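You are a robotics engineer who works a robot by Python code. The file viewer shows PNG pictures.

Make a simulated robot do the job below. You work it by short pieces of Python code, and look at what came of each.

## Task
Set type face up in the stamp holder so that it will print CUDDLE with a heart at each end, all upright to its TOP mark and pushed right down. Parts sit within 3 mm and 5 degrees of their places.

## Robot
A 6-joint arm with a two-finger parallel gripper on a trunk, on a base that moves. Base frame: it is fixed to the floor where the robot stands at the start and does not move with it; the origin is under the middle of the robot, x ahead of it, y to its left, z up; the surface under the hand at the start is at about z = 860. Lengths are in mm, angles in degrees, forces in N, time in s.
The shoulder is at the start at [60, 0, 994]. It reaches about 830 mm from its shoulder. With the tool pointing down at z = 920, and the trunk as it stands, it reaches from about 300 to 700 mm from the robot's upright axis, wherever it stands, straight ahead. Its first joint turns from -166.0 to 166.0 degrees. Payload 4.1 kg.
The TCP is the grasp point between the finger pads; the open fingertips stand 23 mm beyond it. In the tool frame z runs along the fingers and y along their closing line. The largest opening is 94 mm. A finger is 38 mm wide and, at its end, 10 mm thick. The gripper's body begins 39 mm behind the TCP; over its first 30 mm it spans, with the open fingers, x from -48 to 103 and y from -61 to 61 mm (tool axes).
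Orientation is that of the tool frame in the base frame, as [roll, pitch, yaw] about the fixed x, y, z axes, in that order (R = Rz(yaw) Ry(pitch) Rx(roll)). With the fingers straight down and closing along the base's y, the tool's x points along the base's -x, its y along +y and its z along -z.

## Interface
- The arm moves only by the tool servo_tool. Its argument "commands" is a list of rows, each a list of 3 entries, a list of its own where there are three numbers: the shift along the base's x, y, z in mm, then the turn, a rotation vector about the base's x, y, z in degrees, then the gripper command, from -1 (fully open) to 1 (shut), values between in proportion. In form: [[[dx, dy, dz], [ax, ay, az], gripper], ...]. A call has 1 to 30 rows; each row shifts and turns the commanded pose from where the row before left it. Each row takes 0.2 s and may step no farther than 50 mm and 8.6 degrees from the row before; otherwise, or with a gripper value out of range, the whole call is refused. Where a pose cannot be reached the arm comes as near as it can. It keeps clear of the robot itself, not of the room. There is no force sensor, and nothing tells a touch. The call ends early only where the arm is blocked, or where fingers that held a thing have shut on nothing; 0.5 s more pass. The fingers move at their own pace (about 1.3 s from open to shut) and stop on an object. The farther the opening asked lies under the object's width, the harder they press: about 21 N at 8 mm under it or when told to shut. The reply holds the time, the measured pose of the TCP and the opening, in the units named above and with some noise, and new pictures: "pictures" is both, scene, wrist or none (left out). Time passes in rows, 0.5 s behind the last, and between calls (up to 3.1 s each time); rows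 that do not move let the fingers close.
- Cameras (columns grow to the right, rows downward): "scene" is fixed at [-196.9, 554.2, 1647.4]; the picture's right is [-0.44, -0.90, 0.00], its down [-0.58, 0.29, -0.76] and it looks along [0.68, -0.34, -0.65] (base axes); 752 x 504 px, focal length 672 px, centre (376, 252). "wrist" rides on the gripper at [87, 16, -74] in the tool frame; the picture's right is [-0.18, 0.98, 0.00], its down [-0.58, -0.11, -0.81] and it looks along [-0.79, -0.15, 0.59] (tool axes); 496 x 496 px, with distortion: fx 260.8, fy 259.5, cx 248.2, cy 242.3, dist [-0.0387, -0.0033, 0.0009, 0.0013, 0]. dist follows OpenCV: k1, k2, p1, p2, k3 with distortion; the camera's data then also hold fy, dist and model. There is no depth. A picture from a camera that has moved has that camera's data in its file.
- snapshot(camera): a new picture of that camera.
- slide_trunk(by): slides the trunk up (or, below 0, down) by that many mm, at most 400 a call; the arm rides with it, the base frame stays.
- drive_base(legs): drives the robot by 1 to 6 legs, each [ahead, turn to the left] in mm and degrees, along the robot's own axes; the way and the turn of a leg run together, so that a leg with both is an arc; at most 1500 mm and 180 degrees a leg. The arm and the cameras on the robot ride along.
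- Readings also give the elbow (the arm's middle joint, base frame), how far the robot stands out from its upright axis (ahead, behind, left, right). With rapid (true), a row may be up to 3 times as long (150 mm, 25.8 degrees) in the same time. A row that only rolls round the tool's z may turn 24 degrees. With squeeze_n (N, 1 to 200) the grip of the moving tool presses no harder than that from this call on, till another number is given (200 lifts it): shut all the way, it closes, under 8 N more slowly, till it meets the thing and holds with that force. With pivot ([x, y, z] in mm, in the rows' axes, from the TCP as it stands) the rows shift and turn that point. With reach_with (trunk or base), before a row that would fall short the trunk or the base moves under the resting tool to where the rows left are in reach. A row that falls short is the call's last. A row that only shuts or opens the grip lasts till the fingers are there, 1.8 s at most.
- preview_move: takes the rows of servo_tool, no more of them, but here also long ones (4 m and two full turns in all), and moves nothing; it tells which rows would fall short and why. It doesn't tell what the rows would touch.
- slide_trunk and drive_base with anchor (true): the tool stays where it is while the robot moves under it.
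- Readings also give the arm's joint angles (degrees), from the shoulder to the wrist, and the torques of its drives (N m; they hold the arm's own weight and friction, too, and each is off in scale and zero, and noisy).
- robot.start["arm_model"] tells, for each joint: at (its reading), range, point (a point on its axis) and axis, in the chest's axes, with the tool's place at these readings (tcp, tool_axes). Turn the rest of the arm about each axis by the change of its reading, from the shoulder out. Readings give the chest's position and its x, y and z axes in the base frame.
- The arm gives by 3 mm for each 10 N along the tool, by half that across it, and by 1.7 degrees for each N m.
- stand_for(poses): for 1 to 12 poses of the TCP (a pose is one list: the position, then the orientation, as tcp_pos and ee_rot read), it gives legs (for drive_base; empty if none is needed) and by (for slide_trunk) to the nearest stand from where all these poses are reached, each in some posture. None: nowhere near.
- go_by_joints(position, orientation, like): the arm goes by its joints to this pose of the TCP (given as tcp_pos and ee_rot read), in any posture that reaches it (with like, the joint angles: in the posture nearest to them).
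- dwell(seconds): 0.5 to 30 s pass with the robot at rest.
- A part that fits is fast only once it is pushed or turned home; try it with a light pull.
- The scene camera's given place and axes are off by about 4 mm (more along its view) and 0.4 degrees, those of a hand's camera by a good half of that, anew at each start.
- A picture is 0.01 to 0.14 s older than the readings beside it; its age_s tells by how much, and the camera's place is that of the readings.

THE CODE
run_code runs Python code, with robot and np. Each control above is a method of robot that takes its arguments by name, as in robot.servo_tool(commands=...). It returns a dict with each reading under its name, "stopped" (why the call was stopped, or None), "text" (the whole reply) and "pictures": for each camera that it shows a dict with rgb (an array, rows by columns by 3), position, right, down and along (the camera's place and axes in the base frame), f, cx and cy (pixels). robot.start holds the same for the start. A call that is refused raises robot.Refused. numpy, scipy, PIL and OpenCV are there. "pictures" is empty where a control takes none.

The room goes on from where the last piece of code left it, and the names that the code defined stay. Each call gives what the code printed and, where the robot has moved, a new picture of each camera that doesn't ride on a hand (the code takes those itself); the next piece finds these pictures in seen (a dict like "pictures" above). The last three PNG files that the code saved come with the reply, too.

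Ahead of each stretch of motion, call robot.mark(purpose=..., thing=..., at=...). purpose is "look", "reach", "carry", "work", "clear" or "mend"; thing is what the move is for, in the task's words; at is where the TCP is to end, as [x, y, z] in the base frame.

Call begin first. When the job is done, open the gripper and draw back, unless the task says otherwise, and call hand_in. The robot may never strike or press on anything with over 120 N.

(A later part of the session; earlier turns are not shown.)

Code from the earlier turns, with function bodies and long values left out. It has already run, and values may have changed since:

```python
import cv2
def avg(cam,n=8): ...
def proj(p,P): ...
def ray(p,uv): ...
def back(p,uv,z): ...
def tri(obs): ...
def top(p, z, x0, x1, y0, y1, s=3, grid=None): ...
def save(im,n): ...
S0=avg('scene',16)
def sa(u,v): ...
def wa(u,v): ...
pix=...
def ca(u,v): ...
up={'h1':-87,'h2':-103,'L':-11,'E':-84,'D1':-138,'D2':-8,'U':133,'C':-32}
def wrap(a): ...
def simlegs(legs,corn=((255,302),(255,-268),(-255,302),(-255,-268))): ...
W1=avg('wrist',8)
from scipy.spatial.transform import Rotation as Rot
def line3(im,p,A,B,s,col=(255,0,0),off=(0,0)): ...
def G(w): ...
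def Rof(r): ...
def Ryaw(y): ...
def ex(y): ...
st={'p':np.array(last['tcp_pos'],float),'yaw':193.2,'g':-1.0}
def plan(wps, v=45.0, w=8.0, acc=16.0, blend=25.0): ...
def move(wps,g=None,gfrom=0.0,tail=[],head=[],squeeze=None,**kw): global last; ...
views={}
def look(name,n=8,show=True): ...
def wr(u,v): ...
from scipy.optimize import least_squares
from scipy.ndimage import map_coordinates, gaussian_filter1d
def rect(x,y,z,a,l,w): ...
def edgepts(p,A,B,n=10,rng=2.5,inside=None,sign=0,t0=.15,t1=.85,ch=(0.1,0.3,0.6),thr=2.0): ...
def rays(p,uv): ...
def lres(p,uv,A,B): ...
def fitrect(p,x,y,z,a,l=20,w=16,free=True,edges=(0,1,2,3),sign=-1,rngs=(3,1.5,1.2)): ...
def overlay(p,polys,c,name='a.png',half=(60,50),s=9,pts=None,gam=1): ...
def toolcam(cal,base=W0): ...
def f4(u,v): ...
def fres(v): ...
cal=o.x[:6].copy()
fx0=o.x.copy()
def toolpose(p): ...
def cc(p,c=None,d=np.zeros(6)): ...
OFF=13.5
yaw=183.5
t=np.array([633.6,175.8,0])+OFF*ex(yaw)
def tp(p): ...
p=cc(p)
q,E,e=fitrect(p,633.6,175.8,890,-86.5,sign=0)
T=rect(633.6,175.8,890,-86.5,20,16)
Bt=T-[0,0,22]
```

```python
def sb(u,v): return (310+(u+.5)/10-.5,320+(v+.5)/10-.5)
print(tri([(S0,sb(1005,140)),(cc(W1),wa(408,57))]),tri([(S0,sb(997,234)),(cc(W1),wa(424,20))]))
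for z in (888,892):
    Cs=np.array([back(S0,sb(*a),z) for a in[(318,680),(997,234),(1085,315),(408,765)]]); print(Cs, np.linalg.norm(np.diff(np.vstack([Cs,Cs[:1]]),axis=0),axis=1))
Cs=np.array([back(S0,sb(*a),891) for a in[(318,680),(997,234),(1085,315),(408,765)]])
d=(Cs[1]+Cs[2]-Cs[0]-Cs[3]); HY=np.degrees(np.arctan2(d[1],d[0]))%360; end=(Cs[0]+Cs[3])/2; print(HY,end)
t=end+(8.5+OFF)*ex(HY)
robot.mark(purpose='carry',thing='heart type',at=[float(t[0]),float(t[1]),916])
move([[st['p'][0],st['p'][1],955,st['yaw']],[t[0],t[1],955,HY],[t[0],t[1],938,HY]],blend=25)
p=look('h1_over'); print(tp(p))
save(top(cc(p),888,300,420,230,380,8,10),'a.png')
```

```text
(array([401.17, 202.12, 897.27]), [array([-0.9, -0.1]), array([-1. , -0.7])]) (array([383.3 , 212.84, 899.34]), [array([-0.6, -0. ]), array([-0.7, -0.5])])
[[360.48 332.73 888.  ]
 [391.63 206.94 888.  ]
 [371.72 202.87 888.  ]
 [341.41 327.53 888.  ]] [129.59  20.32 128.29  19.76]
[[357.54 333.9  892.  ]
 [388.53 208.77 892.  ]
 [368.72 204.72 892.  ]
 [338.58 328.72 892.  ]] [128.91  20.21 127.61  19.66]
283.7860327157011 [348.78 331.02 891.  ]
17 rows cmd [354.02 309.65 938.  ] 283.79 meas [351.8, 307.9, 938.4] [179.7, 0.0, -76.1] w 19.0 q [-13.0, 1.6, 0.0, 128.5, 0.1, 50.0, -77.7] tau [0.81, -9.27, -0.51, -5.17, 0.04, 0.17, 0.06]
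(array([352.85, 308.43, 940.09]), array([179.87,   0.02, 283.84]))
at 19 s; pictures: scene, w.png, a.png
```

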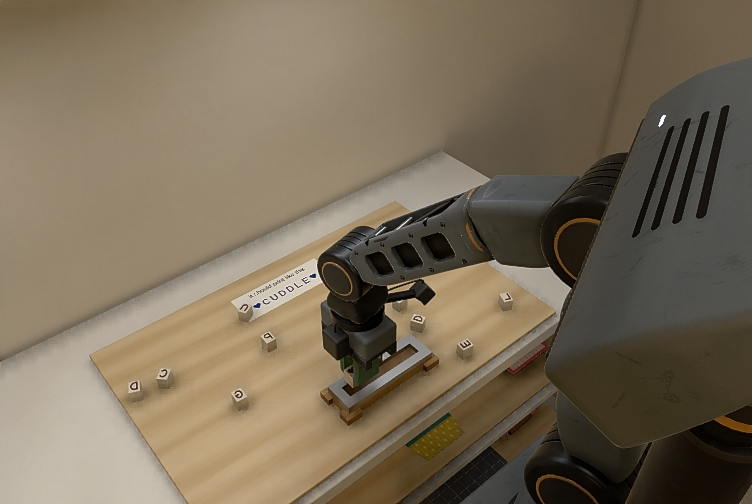

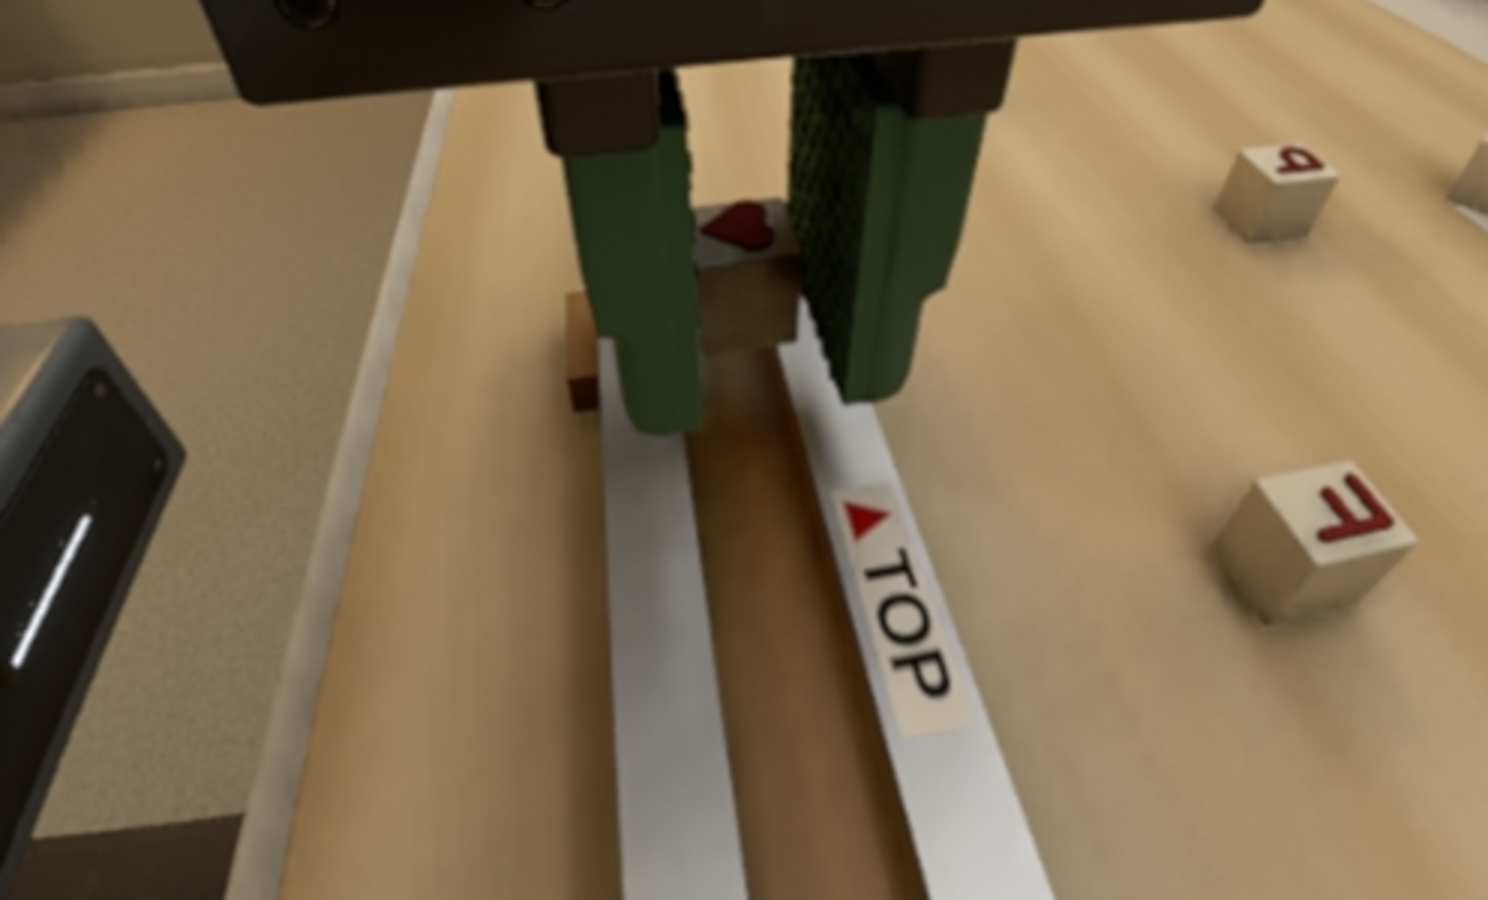

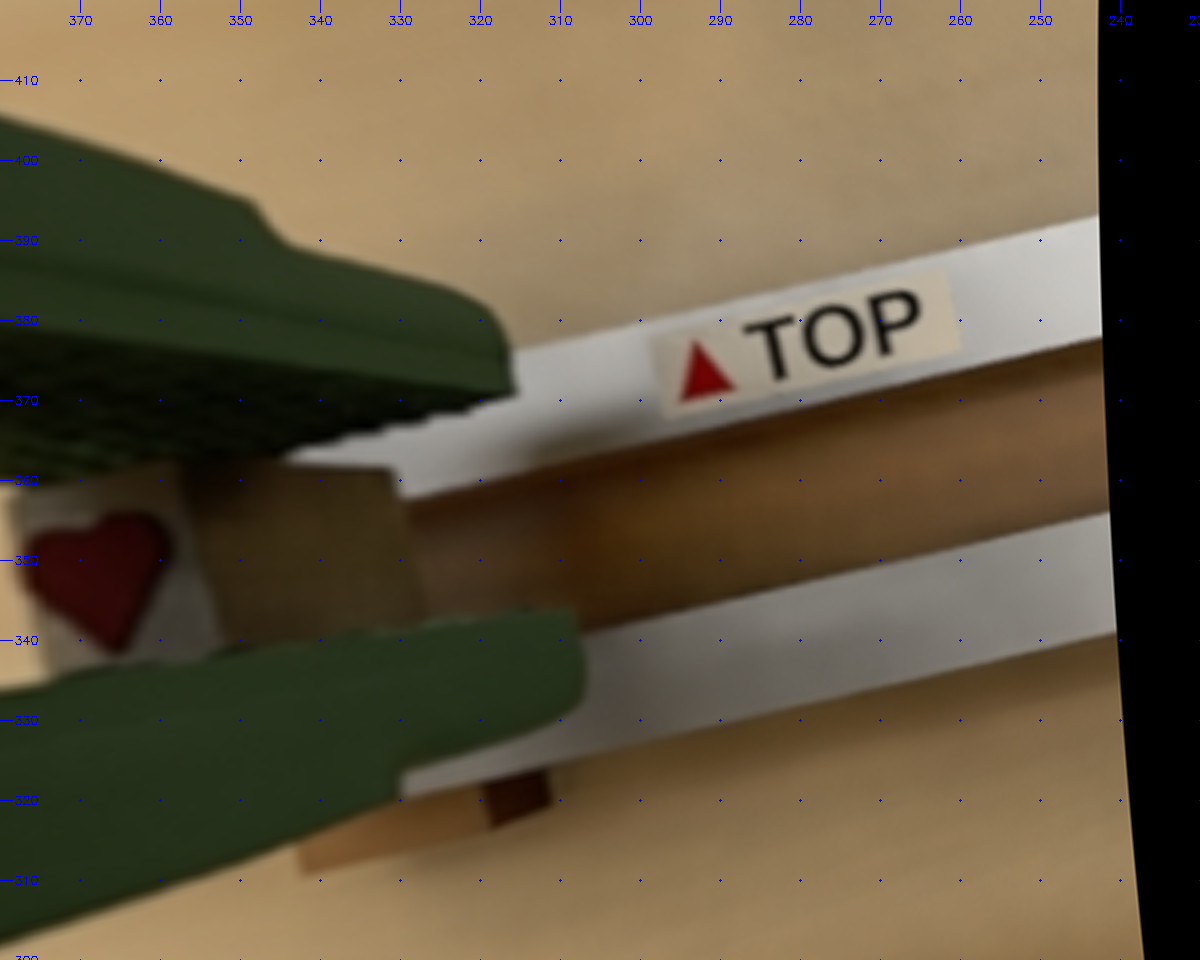

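```python
from scipy.ndimage import binary_dilation
up.update({'B':-68,'J':-70,'F':13,'P':12,'G':7})
OB={k:np.r_[back(S0,sa(*pix[k]),893)[:2]+[0,.8],up[k]] for k in pix if k!='h1'}
# glob: ztop,l,w, holder x,y,z,yaw, slotL,slotW,outL,outW, label dx,dy,L,W, card x,y,z,a,L,W
GL=np.array([890.5,20,16, 361,269.5,894,13.7, 129,20.5,157,48, 0,17,35,10, 605,328,868.5,13.6,165,58.])
def hframe(g): return np.array([g[3],g[4],g[5]]),ex(g[6]),ex(g[6]-90)
def poly(k,g,ob):
    if k=='slot': return rect(g[3],g[4],g[5],g[6],g[8],g[7])
    if k=='out': return rect(g[3],g[4],g[5],g[6],g[10],g[9])
    if k=='label':
        c,u,v=hframe(g); c=c+u*g[12]+v*g[11]; return rect(c[0],c[1],g[5]+.2,g[6],g[14],g[13])
    if k=='card': return rect(g[15],g[16],g[17],g[18],g[20],g[19])
    o=ob[k]; return rect(o[0],o[1],g[0],o[2],g[1],g[2])
scal=np.zeros(6)
def scam(p,d=None):
    d=scal if d is None else d
    R=Rot.from_rotvec(np.radians(d[3:])).as_matrix(); k=dict(p); k['position']=p['position']+d[:3]
    for a in('right','down','along'): k[a]=R@p[a]
    return k
def gmask(p):
    m=np.zeros(p['rgb'].shape[:2],np.uint8); k=toolcam(cal); w=p['r']['gripper_width']
    boxes=[((-19.5,19.5),(s*(w/2-.5),s*(w/2+12)),(-40,23.5)) for s in(1,-1)]+[((-19.5,19.5),(s*w/2,s*(w/2+15)),(-40,5)) for s in(1,-1)]
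    if w<21: boxes.append(((-23,-4.5),(-10.5,10.5),(11,38)))
    for bx in boxes:
        P=np.array([[x,y,z] for x in bx[0] for y in bx[1] for z in bx[2]]); cv2.fillConvexPoly(m,cv2.convexHull(proj(k,P).round().astype(np.int32)),1)
    m[262:]=1
    return binary_dilation(m,iterations=3)
def showall(p,keys,name,s=3,crop=None):
    im=cv2.resize(p['rgb'],None,fx=s,fy=s,interpolation=cv2.INTER_CUBIC)
    for k in keys:
        C=poly(k,GL,OB); d=C-p['position']
        if (d@p['along']/np.linalg.norm(d,axis=1)).min()<.3: continue
        for i in range(4): line3(im,p,C[i],C[(i+1)%4],s,(0,80,255))
    if 'dist' in p: im=im[:300*s][::-1,::-1]
    if crop: im=im[crop[1]*s:crop[3]*s,crop[0]*s:crop[2]*s]
    save(np.ascontiguousarray(im),name)
keys=list(OB)+['slot','out','label','card']
scal=np.array([0,.8,-2.5,0,0,0])
showall(scam(S0),keys,'a.png',4,(100,190,560,450));showall(cc(views['h1_over']),keys,'b.png');showall(cc(W1),keys,'c.png')
```

```text
at 19 s; pictures: a.png, b.png, c.png
```

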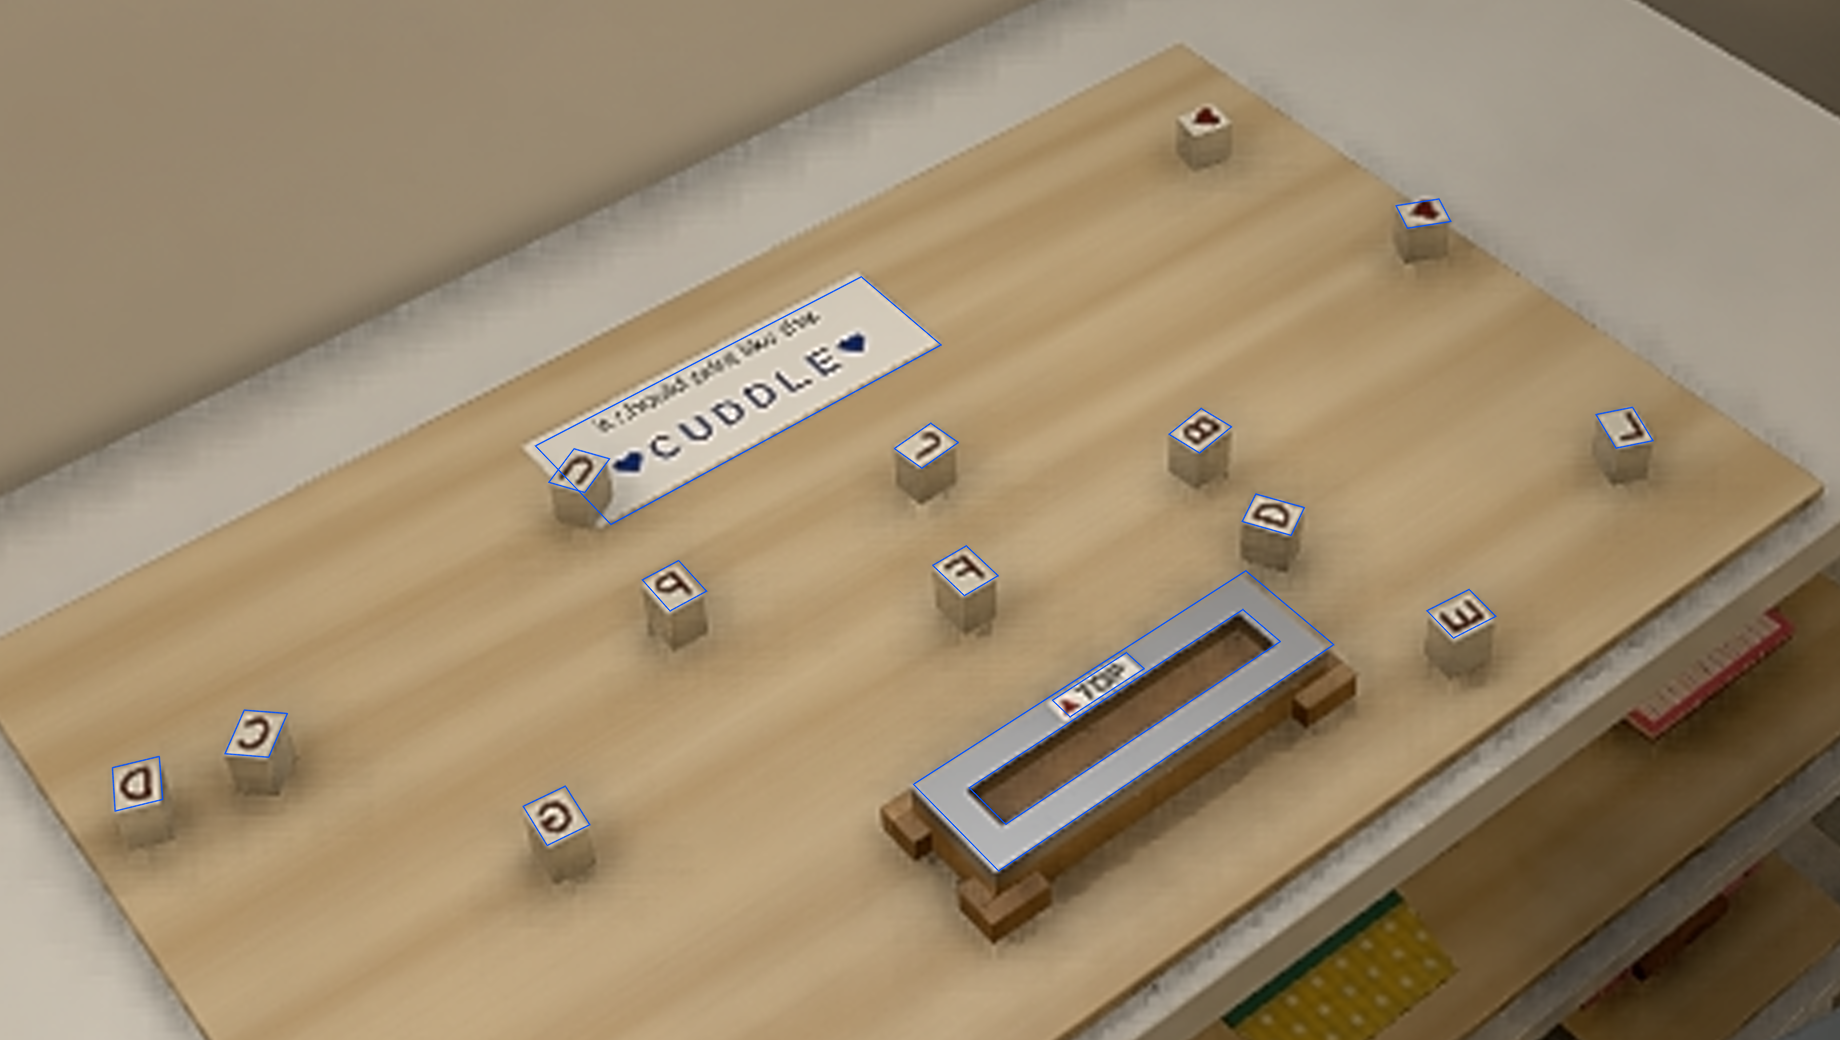

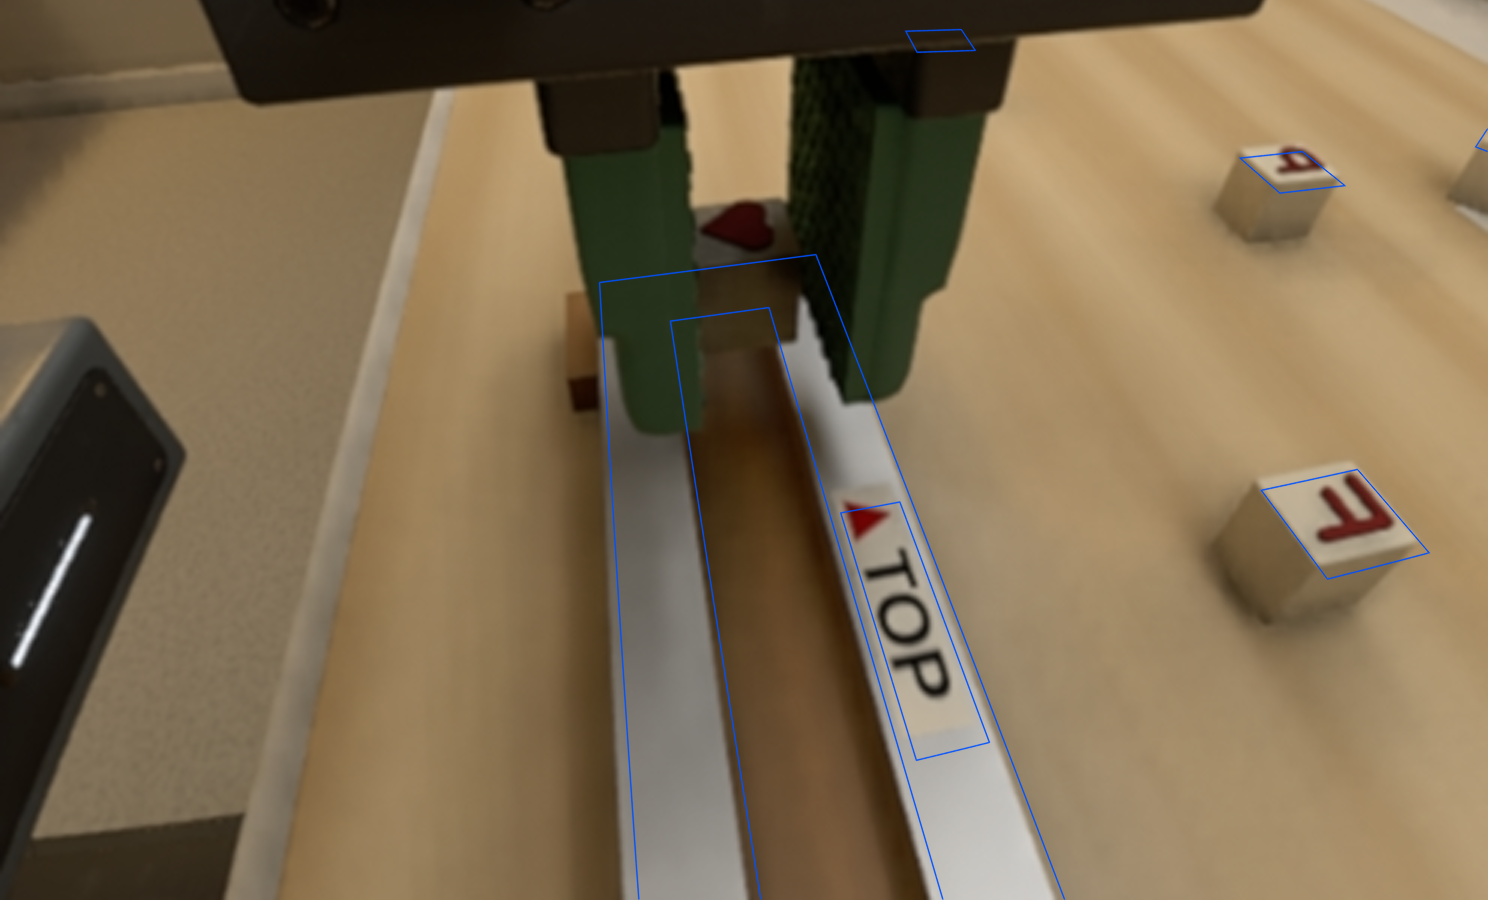

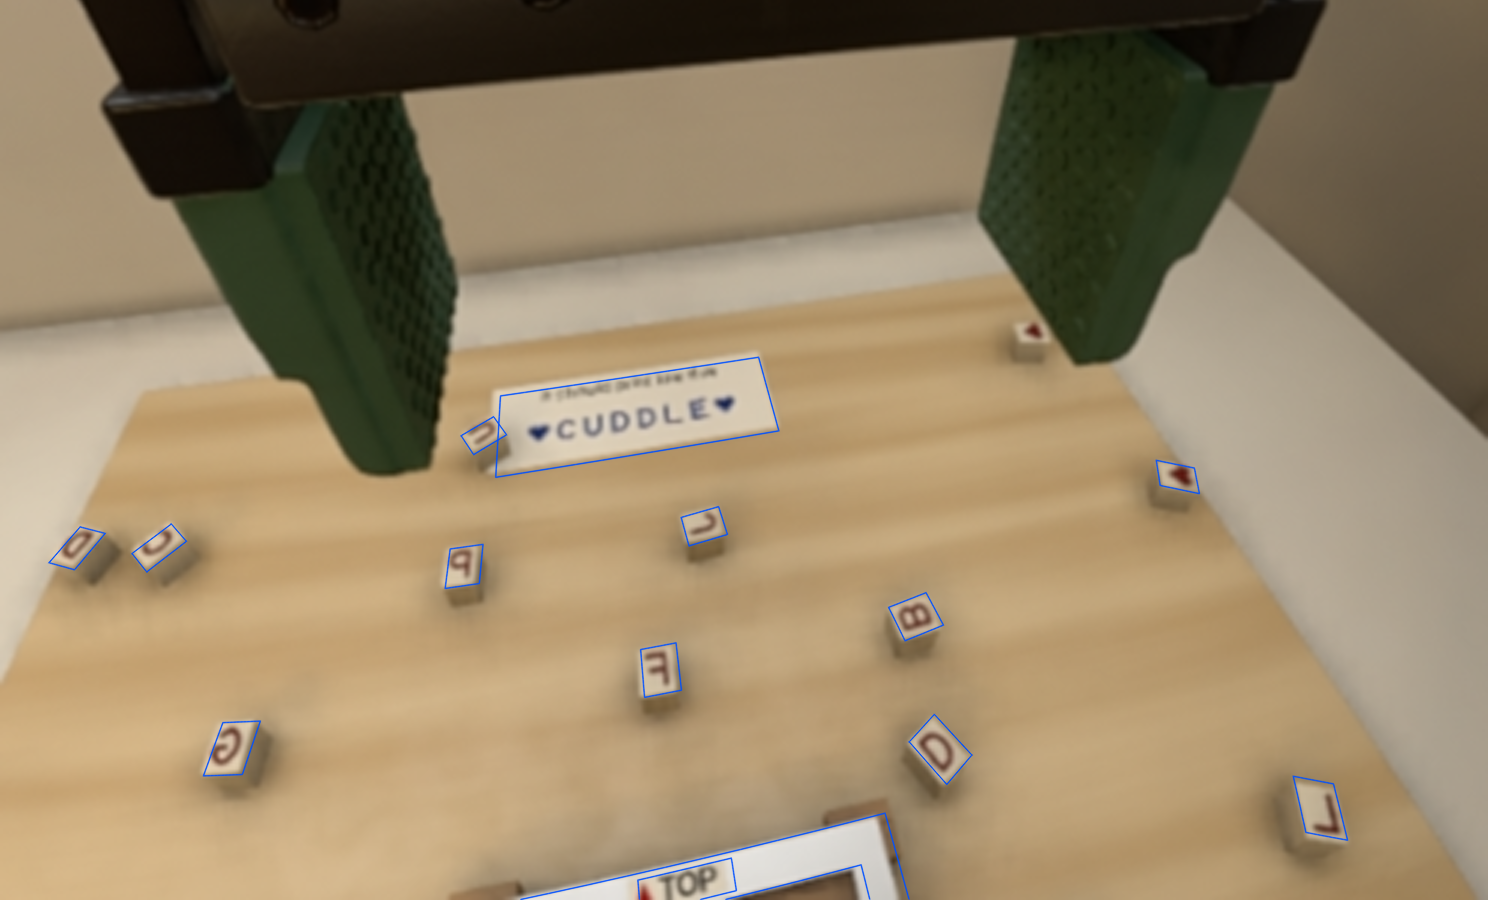

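```python
from scipy.ndimage import gaussian_filter
GL[15:21]=[606,331,868.5,13.6,168,60]; GL[3:5]=[360,271.5]
def chan(k,p):
    if k=='label' and 'dist' in p: return (1,0,-1),-1,1.0
    if k=='slot': return (0.1,0.3,0.6),1,2.
    return (0.1,0.3,0.6),-1,2.
def detect(p,k,C,mask=None,srch=6,edges=range(4),rng=1.6):
    ch,sg,thr=chan(k,p); c=C.mean(0)
    img=gaussian_filter(p['rgb'].astype(float)@np.array(ch),.6); H,W=img.shape
    pts=[];nrm=[]
    def ok(uv,P=None):
        if P is not None and (P-p['position'])@p['along']/np.linalg.norm(P-p['position'])<.45: return False
        return 3<uv[0]<W-4 and 3<uv[1]<H-4 and not(mask is not None and mask[int(round(uv[1])),int(round(uv[0]))])
    for i in edges:
        A,B=C[i],C[(i+1)%4]
        for t in np.linspace(.05,.95,20):
            P=A+(B-A)*t;uv=proj(p,P)
            if not ok(uv,P): continue
            d=proj(p,P+(B-A)*.01)-uv;d/=np.linalg.norm(d);n=np.array([-d[1],d[0]])
            if (proj(p,P+(c-P)*.05)-uv)@n>0:n=-n
            pts.append(uv);nrm.append(n)
    if len(pts)<8: return {}
    pts=np.array(pts);nrm=np.array(nrm);best=(-1e9,None)
    for dx in np.arange(-srch,srch+.1,.5):
        for dy in np.arange(-srch,srch+.1,.5):
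            q=pts+[dx,dy]; g=sg*(map_coordinates(img,(q+nrm*.7).T[::-1],order=1,mode='nearest')-map_coordinates(img,(q-nrm*.7).T[::-1],order=1,mode='nearest'))
            s=(np.sign(g)*np.sqrt(abs(g))).mean()-.004*(dx*dx+dy*dy)
            if s>best[0]: best=(s,(dx,dy))
    p2=dict(p);p2['cx']=p['cx']+best[1][0];p2['cy']=p['cy']+best[1][1]
    E={}
    for i in edges:
        A,B=C[i],C[(i+1)%4]; L=np.linalg.norm(B-A)
        ts=[t for t in np.linspace(min(.2,3/L),1-min(.2,3/L),60) if ok(proj(p2,A+(B-A)*t),A+(B-A)*t)]
        if len(ts)<4: continue
        n=int(np.clip(np.linalg.norm(proj(p2,A+(B-A)*ts[0])-proj(p2,A+(B-A)*ts[-1]))/2,3,30))
        m=A+(B-A)*np.mean(ts); nn=np.cross(B-A,[0,0,1]);nn*=np.sign(nn@(c-m))/np.linalg.norm(nn)
        e=edgepts(p2,A,B,n=n,rng=rng,inside=m+nn*6,sign=sg,t0=ts[0],t1=ts[-1],ch=ch,thr=thr)
        e=np.array([q for q in e if ok(q)]).reshape(-1,2)
        if len(e): E[i]=e
    return E
OBS={}; VD={}
def cam(v): return scam(S0) if v=='S0' else cc(views[v],cal,VD.get(v,np.zeros(6)))
def addobs(v,ks,srch=6,rng=1.6):
    p=cam(v); m=None if v=='S0' else gmask(views[v])
    for k in ks:
        E=detect(p,k,poly(k,GL,OB),m,srch,edges=(1,2,3) if k=='card' else range(4),rng=rng)
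        if E: OBS[(v,k)]=E
VK={'S0':(keys,2),'W0':(['h2','L','B','D1','J','card'],2.5),'W1':([k for k in keys if k not in('E','U')],2.5),'h1_over':(['slot','out','label','F','P'],7),'h1_hover2':(['card'],6),'h1_grasp':(['card'],6)}
def bundle(verbose=True):
    global GL,cal,scal,fx0
    vs=sorted({v for v,k in OBS if v!='S0'}); ks=list(OB)
    x0=np.r_[fx0,scal,GL,np.concatenate([OB[k] for k in ks]),np.concatenate([VD.get(v,np.zeros(6)) for v in vs]),0,0]
    def un(x):
        f=x[:13];s=x[13:19];g=x[19:40];i=40;ob={k:x[i+3*j:i+3*j+3] for j,k in enumerate(ks)};i+=3*len(ks)
        return f,s,g,ob,{v:x[i+6*j:i+6*j+6] for j,v in enumerate(vs)},x[-2:]
    def res(x,det=False):
        f,s,g,ob,vd,b=un(x); cams={v:cc(views[v],f[:6],vd[v]) for v in vs}; cams['S0']=scam(S0,s)
        r=[fres(f),s/[5,5,5,.4,.4,.4],(x[19:40+3*len(ks)]-x0[19:40+3*len(ks)])/20,b/.2]+[vd[v]/[.3,.3,.3,.05,.05,.05] for v in vs]
        D={}
        for (v,k),E in OBS.items():
            C=poly(k,g,ob); bb=b[int(v=='S0')]*(-1 if k=='slot' else 0 if k=='label' else 1)
            e=np.concatenate([lres(cams[v],E[i],C[i],C[(i+1)%4])-bb for i in E]); D[(v,k)]=e
            e=e/.3; r.append(np.sign(e)*np.sqrt(2*(np.sqrt(1+e*e)-1)))
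        return D if det else np.concatenate(r)
    o=least_squares(res,x0,max_nfev=15)
    f,s,g,ob,vd,b=un(o.x); fx0=f.copy();cal=f[:6].copy();scal=s.copy();GL=g.copy();OB.update({k:v.copy() for k,v in ob.items()});VD.update({k:v.copy() for k,v in vd.items()})
    if verbose:
        sd=np.sqrt(np.diag(np.linalg.inv(o.jac.T@o.jac)))
        print('cal',f,sd[:6],'\nscal',s,'\nGL',g,'\nsd',sd[19:40],'bias',b)
        for v in vs: print(v,vd[v])
        print({k:round(float(np.sqrt(np.mean(e**2))),2) for k,e in res(o.x,True).items()})
for v,(ks,s) in VK.items(): addobs(v,ks,s,2.2)
bundle(False)
for v,(ks,s) in VK.items(): addobs(v,ks,.5,1.3)
bundle()
print(OB)
showall(cam('S0'),keys,'a.png',10,(310,320,450,435));showall(cam('h1_over'),keys,'b.png');showall(cam('W1'),keys,'c.png')
```

```text
cal [ -0.72   0.53   1.5   -0.19  -0.03  -0.11  -0.89   0.67  -0.07  26.07
 -48.2   39.43  21.6 ] [0.26 0.15 0.47 0.04 0.05 0.06] 
scal [-0.5  -0.53 -1.27  0.16 -0.05 -0.06] 
GL [892.18  19.52  15.41 359.53 272.18 895.7   13.43 128.17  20.35 155.05
  47.67   0.25  17.09  35.65  10.   605.95 330.78 870.57  13.45 168.22
  58.94] 
sd [ 0.62  0.12  0.11  0.24  0.29  0.64  0.07  0.36  0.07  0.31  0.15  0.17
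  0.05  0.14  0.05  2.13  8.7   0.66  0.08 17.89  0.23] bias [0.17 0.11]
W0 [-0.1   0.19  0.19  0.03  0.01 -0.01]
W1 [-0.01 -0.65  0.15 -0.04  0.01 -0.03]
h1_grasp [ 0.13  0.19 -0.08 -0.01  0.    0.02]
h1_hover2 [-0.32 -0.1   0.08  0.01 -0.01  0.02]
h1_over [ 0.3   0.38 -0.34  0.01  0.01  0.03]
{('S0', 'h2'): 0.15, ('S0', 'L'): 0.19, ('S0', 'B'): 0.25, ('S0', 'D1'): 0.23, ('S0', 'J'): 0.13, ('S0', 'E'): 0.13, ('S0', 'F'): 0.19, ('S0', 'P'): 0.18, ('S0', 'U'): 0.1, ('S0', 'G'): 0.2, ('S0', 'C'): 0.2, ('S0', 'D2'): 0.2, ('S0', 'slot'): 0.1, ('S0', 'out'): 0.27, ('S0', 'label'): 0.67, ('S0', 'card'): 0.07, ('W0', 'h2'): 0.21, ('W0', 'L'): 0.16, ('W0', 'B'): 0.19, ('W0', 'D1'): 0.16, ('W0', 'J'): 0.13, ('W0', 'card'): 0.07, ('W1', 'h2'): 0.17, ('W1', 'L'): 0.13, ('W1', 'B'): 0.21, ('W1', 'D1'): 0.17, ('W1', 'J'): 0.14, ('W1', 'F'): 0.12, ('W1', 'P'): 0.22, ('W1', 'G'): 0.16, ('W1', 'C'): 0.23, ('W1', 'D2'): 0.16, ('W1', 'slot'): 0.12, ('W1', 'out'): 0.08, ('W1', 'label'): 0.29, ('W1', 'card'): 0.1, ('h1_over', 'slot'): 0.07, ('h1_over', 'out'): 0.11, ('h1_over', 'label'): 0.17, ('h1_over', 'F'): 0.08, ('h1_over', 'P'): 0.28, ('h1_hover2', 'card'): 0.09, ('h1_grasp', 'card'): 0.08}
{'h2': array([ 556.76,   26.2 , -100.72]), 'L': array([404.57,  24.61, -10.34]), 'B': array([479.3 , 177.97, -72.52]), 'D1': array([ 425.48,  174.73, -139.31]), 'J': array([520.92, 280.06, -73.24]), 'E': array([347.97, 137.43, -84.42]), 'F': array([451.62, 294.1 ,  12.5 ]), 'P': array([493.45, 396.05,  12.26]), 'U': array([569.03, 408.38, 134.19]), 'G': array([409.64, 468.13,   9.29]), 'C': array([493.17, 552.98, -32.22]), 'D2': array([489.15, 595.15,  -9.37])}
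at 19 s; pictures: a.png, b.png, c.png
```

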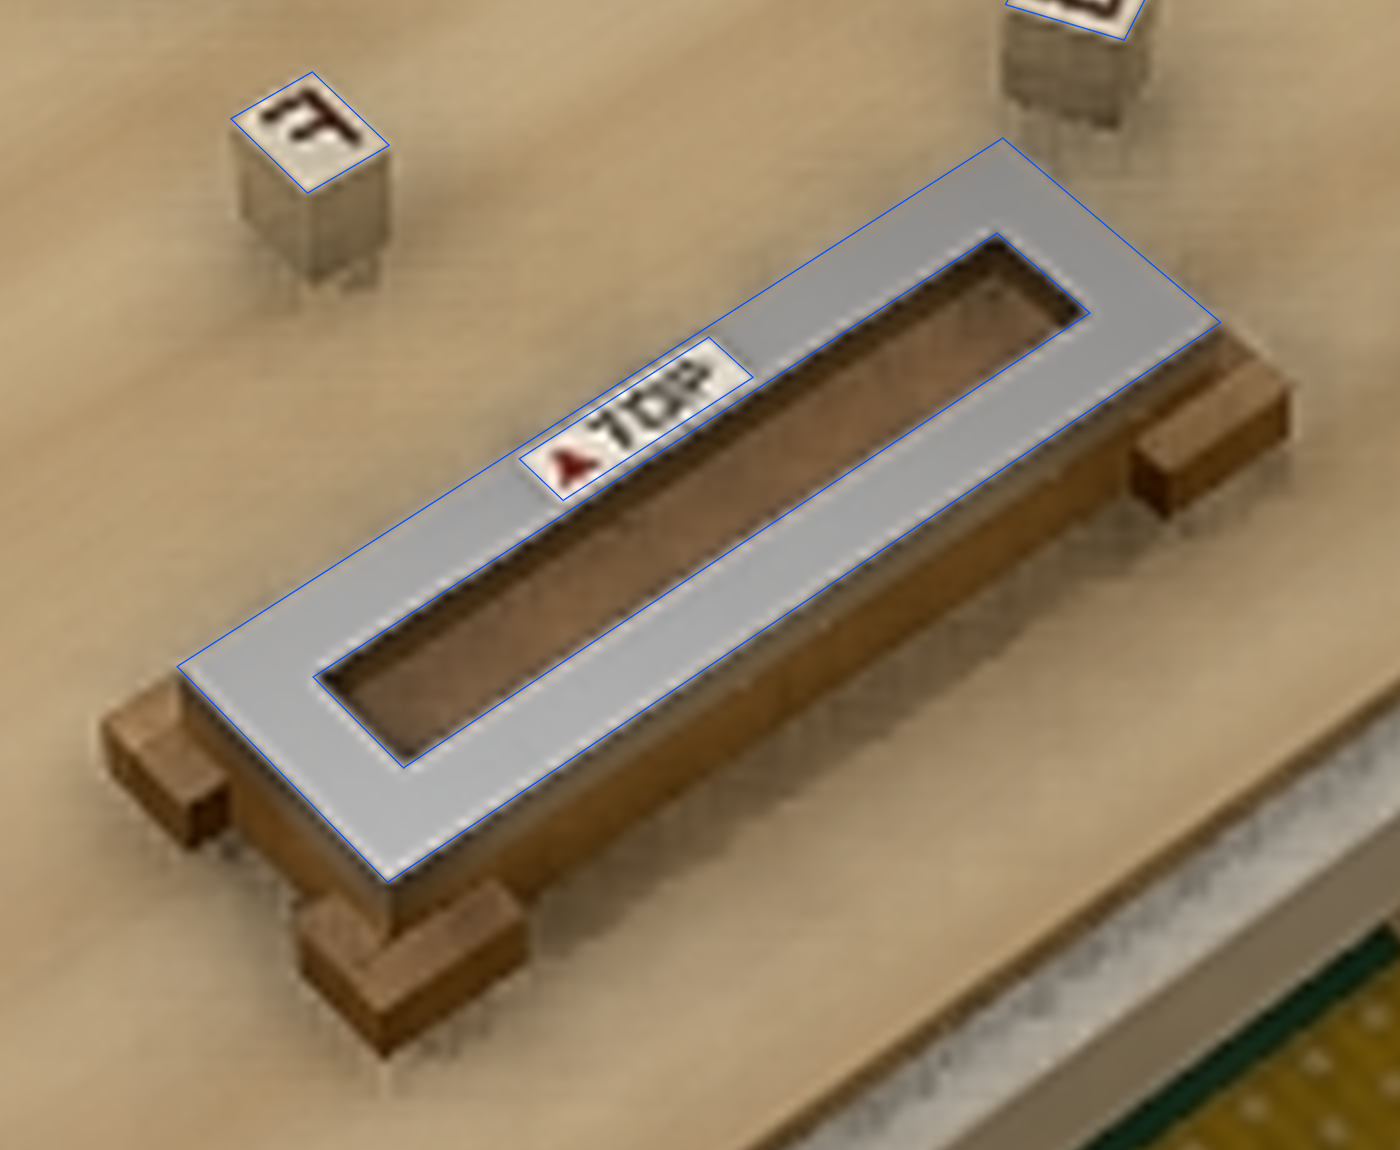

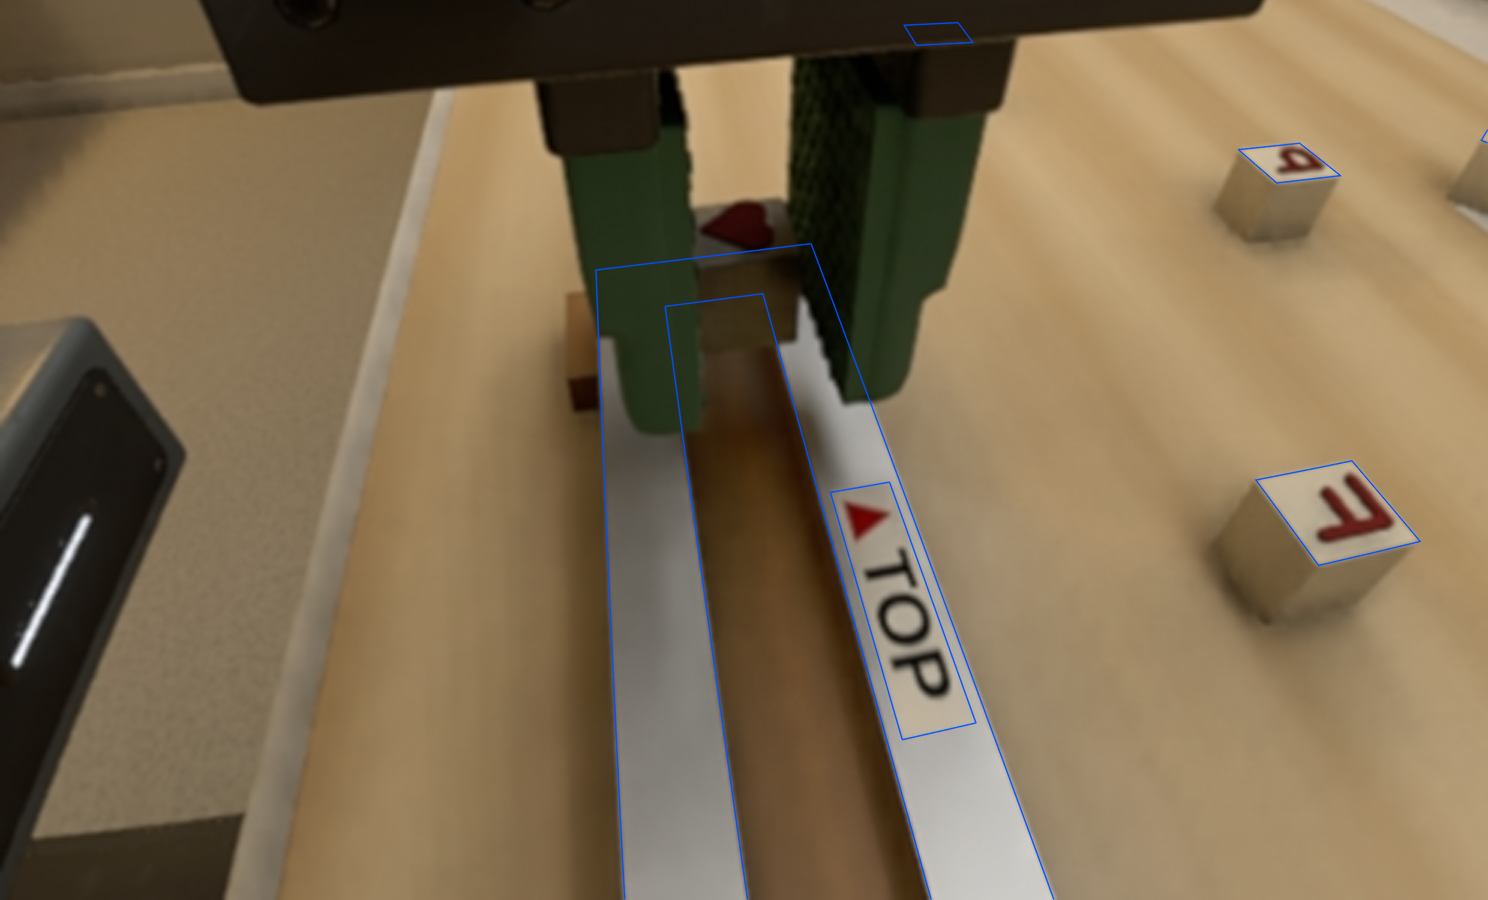

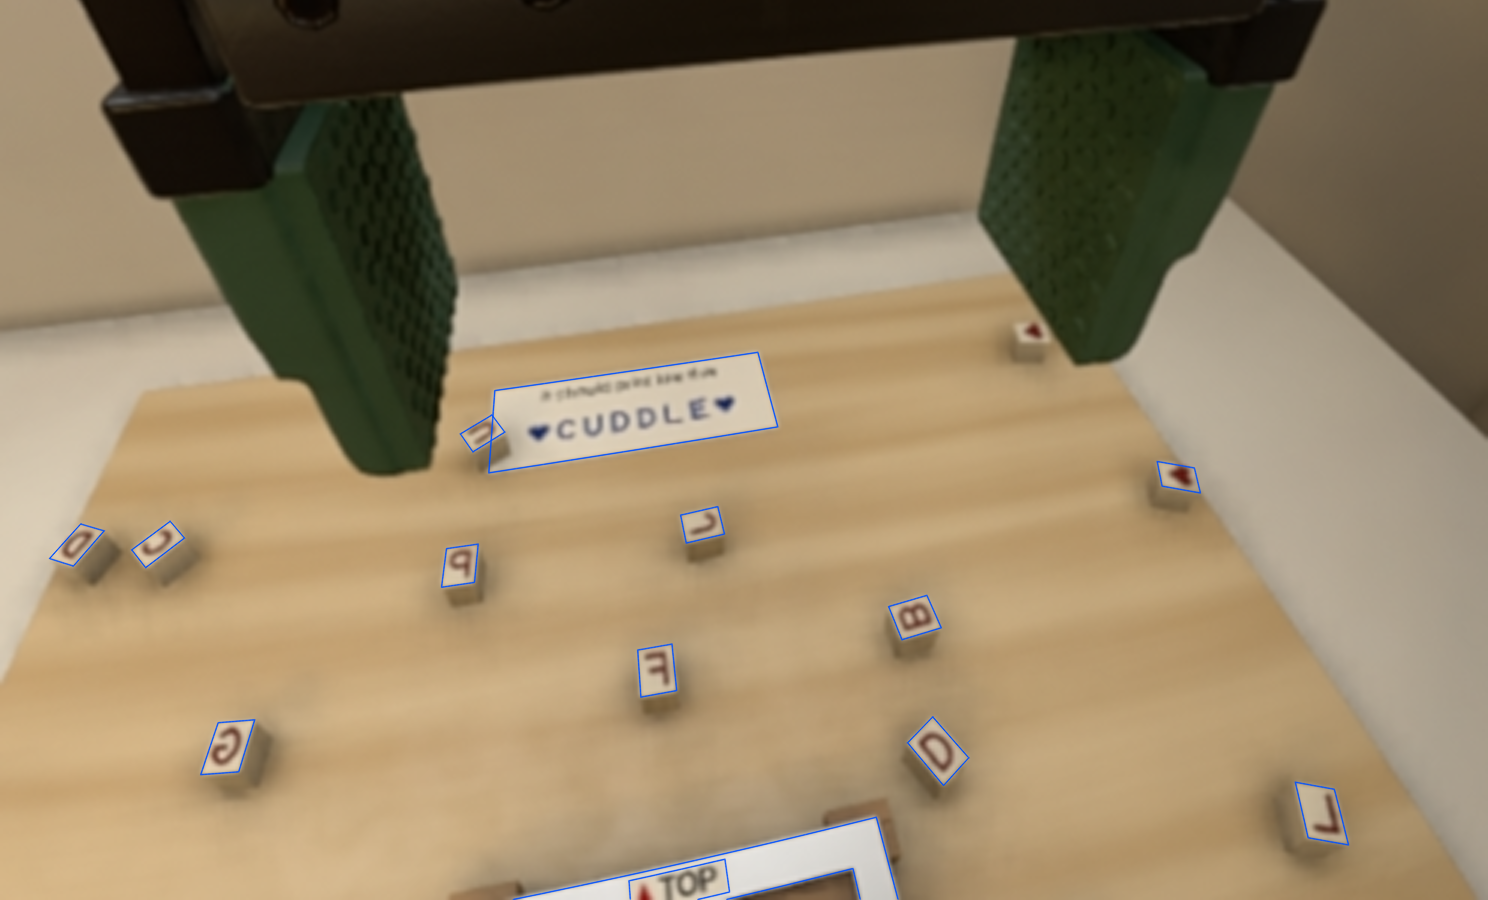

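```python
TL,TW,TH=19.5,15.6,21.5
def hbox(q):
    # q: x,y,ztop,pitch in tool frame -> corners dict
    R=Rot.from_euler('y',q[3],degrees=True).as_matrix()
    return lambda sx,sy,sz: np.array(q[:3])+R@np.array([sx*TW/2,sy*TL/2,sz*TH])
def inhand(v,ztop,x0=-13.5,name='a.png'):
    p=toolcam(cal,views[v]); q=np.array([x0,0,ztop,0.])
    ed=[((-1,-1,0),(-1,1,0),.05,.7),((1,-1,0),(1,1,0),.1,.7),((1,-1,1),(1,1,1),.05,.7),((1,-1,0),(1,-1,1),.6,.92)]
    for rng in(2.5,1.5):
        b=hbox(q); E=[edgepts(p,b(*a),b(*c),n=10,rng=rng,t0=t0,t1=t1,thr=1.0,ch=(.3,.3,.4)) for a,c,t0,t1 in ed]
        def f(q,det=False):
            b=hbox(q); r=[lres(p,e,b(*a),b(*c)) for e,(a,c,_,_) in zip(E,ed)]
            return r if det else np.r_[np.concatenate(r),(q[2]-ztop)*30,q[3]*30,q[1]*.05]
        q=least_squares(f,q,loss='soft_l1',f_scale=.3).x
    print('inhand',q,[(len(r),round(float(np.median(r)),2) if len(r) else None) for r in f(q,True)])
    b=hbox(q)
    overlay(p,[np.array([b(-1,-1,0),b(-1,1,0),b(1,1,0),b(1,-1,0)]),np.array([b(1,-1,1),b(1,1,1),b(1,1,0),b(1,-1,0)])],b(1,0,.3),name,half=(45,45),s=11,pts=np.vstack(E),gam=.7)
    return q
def local(v,name=None):
    # camera pose corrected so that the holder's edges fit; returns tool pose
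    VD.setdefault(v,np.zeros(6)); m=gmask(views[v]); ks=['slot','out','label']
    for s,rng in((4,2),(.5,1.3)):
        p=cam(v); O={k:detect(p,k,poly(k,GL,OB),m,s,rng=rng,edges=(1,2,3) if k!='label' else range(4)) for k in ks}
        def f(d):
            p=cc(views[v],cal,d); r=[d/[1,1,.3,.03,.03,.1]*.3]
            for k,E in O.items():
                C=poly(k,GL,OB); r+=[lres(p,E[i],C[i],C[(i+1)%4])-.17*{'slot':-1,'out':1,'label':0}[k] for i in E]
            return np.concatenate(r)
        o=least_squares(f,VD[v],loss='soft_l1',f_scale=.3); VD[v]=o.x
    t,R=toolpose(views[v]); R=Rot.from_rotvec(np.radians(o.x[3:])).as_matrix()@R
    print('local d',o.x,'rms',np.sqrt(np.mean(o.fun**2)).round(2),{k:{i:len(e) for i,e in E.items()} for k,E in O.items()})
    return t+o.x[:3],R
def toH(P):
    c,u,v=hframe(GL); d=P-c; return np.array([d@v,d@u,d[2]])  # along (to the right), across (to TOP), height
def status(v,q):
    t,R=local(v); b=hbox(q); B=toH(t+R@b(0,0,1)); c,u,vv=hframe(GL)
    yawerr=np.degrees(np.arctan2(R[:,0]@u,R[:,0]@vv))
    print('piece bottom (along,across,h)',B,'yaw err',round(yawerr,2),'lean of z (along,across)',np.degrees([R[:,2]@vv,R[:,2]@u]))
    return B,yawerr
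qh=inhand('h1_over',904.4-GL[0])
B,ye=status('h1_over',qh)
```

```text
inhand [-13.33  -0.11  12.22   0.  ] [(0, None), (3, -0.04), (0, None), (10, 0.02)]
local d [ 0.28  0.41 -0.37  0.01  0.    0.04] rms 0.12 {'slot': {1: 30, 3: 30}, 'out': {1: 30, 3: 30}, 'label': {0: 5, 1: 24, 2: 7, 3: 30}}
piece bottom (along,across,h) [-50.49   2.22  10.31] yaw err 0.45 lean of z (along,across) [-0.02 -0.14]
at 19 s; pictures: a.png
```

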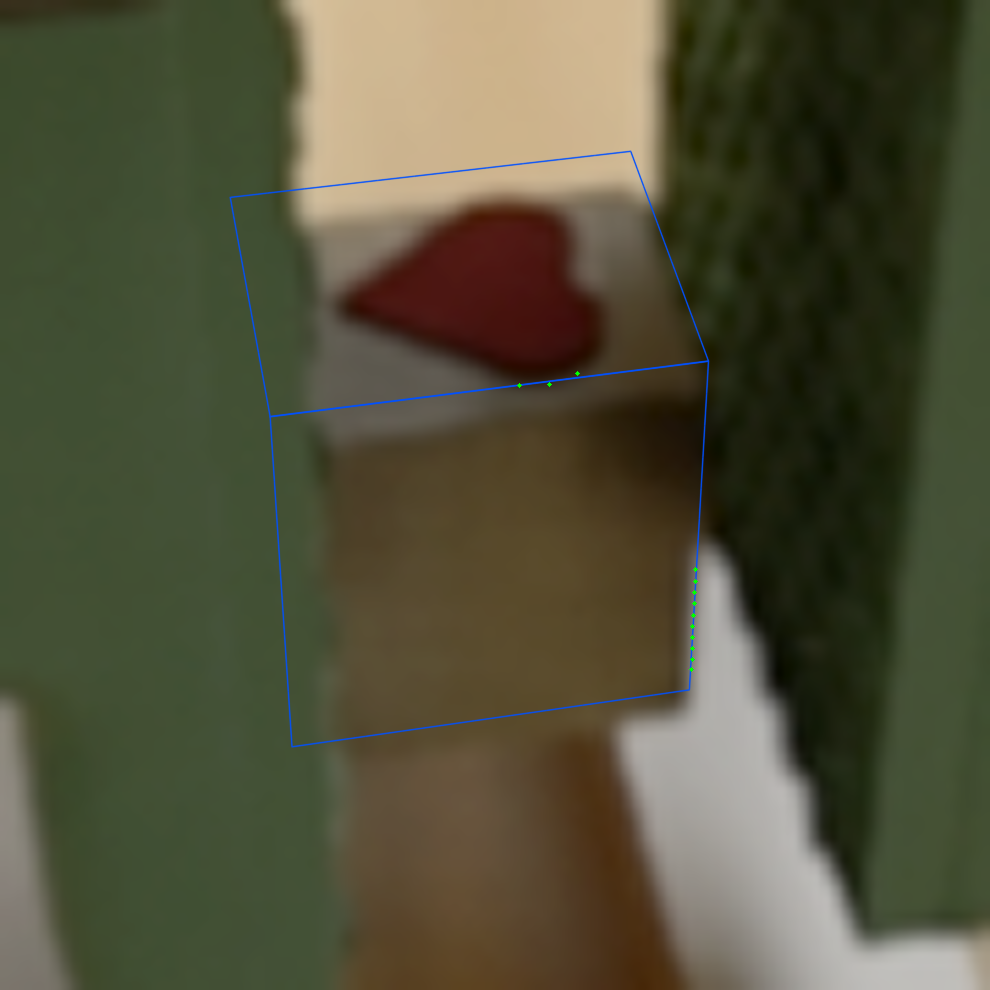

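```python
qh=inhand('h1_over',904.4-GL[0],-10.8)
B,ye=status('h1_over',qh)
p=cam('h1_hover')
c=back(p,proj(views['h1_hover'],[636.7,166.9,890]),GL[0])
q,E,e=fitrect(p,c[0],c[1],GL[0],-86,19.5,15.6);print(q)
T=rect(q[0],q[1],GL[0],*q[2:]);overlay(p,[T,T-[0,0,20.5]],T.mean(0)-[0,0,10],'b.png')
p=cam('h1_hover2')
T=rect(632,175.5,GL[0],-86.6,19.5,15.6);overlay(p,[T,T-[0,0,20.5]],T.mean(0)-[0,0,10],'c.png',gam=.7);
```

```text
inhand [-11.46   0.41  12.22  -0.  ] [(10, -0.8), (9, 0.14), (9, 0.52), (10, -0.0)]
local d [ 0.28  0.4  -0.37  0.01  0.    0.04] rms 0.12 {'slot': {1: 30, 3: 30}, 'out': {1: 30, 3: 30}, 'label': {0: 5, 1: 24, 2: 7, 3: 30}}
piece bottom (along,across,h) [-48.61   1.71  10.31] yaw err 0.45 lean of z (along,across) [-0.02 -0.14]
[635.26 165.98 -86.3   19.6   15.72]
at 19 s; pictures: a.png, b.png, c.png
```

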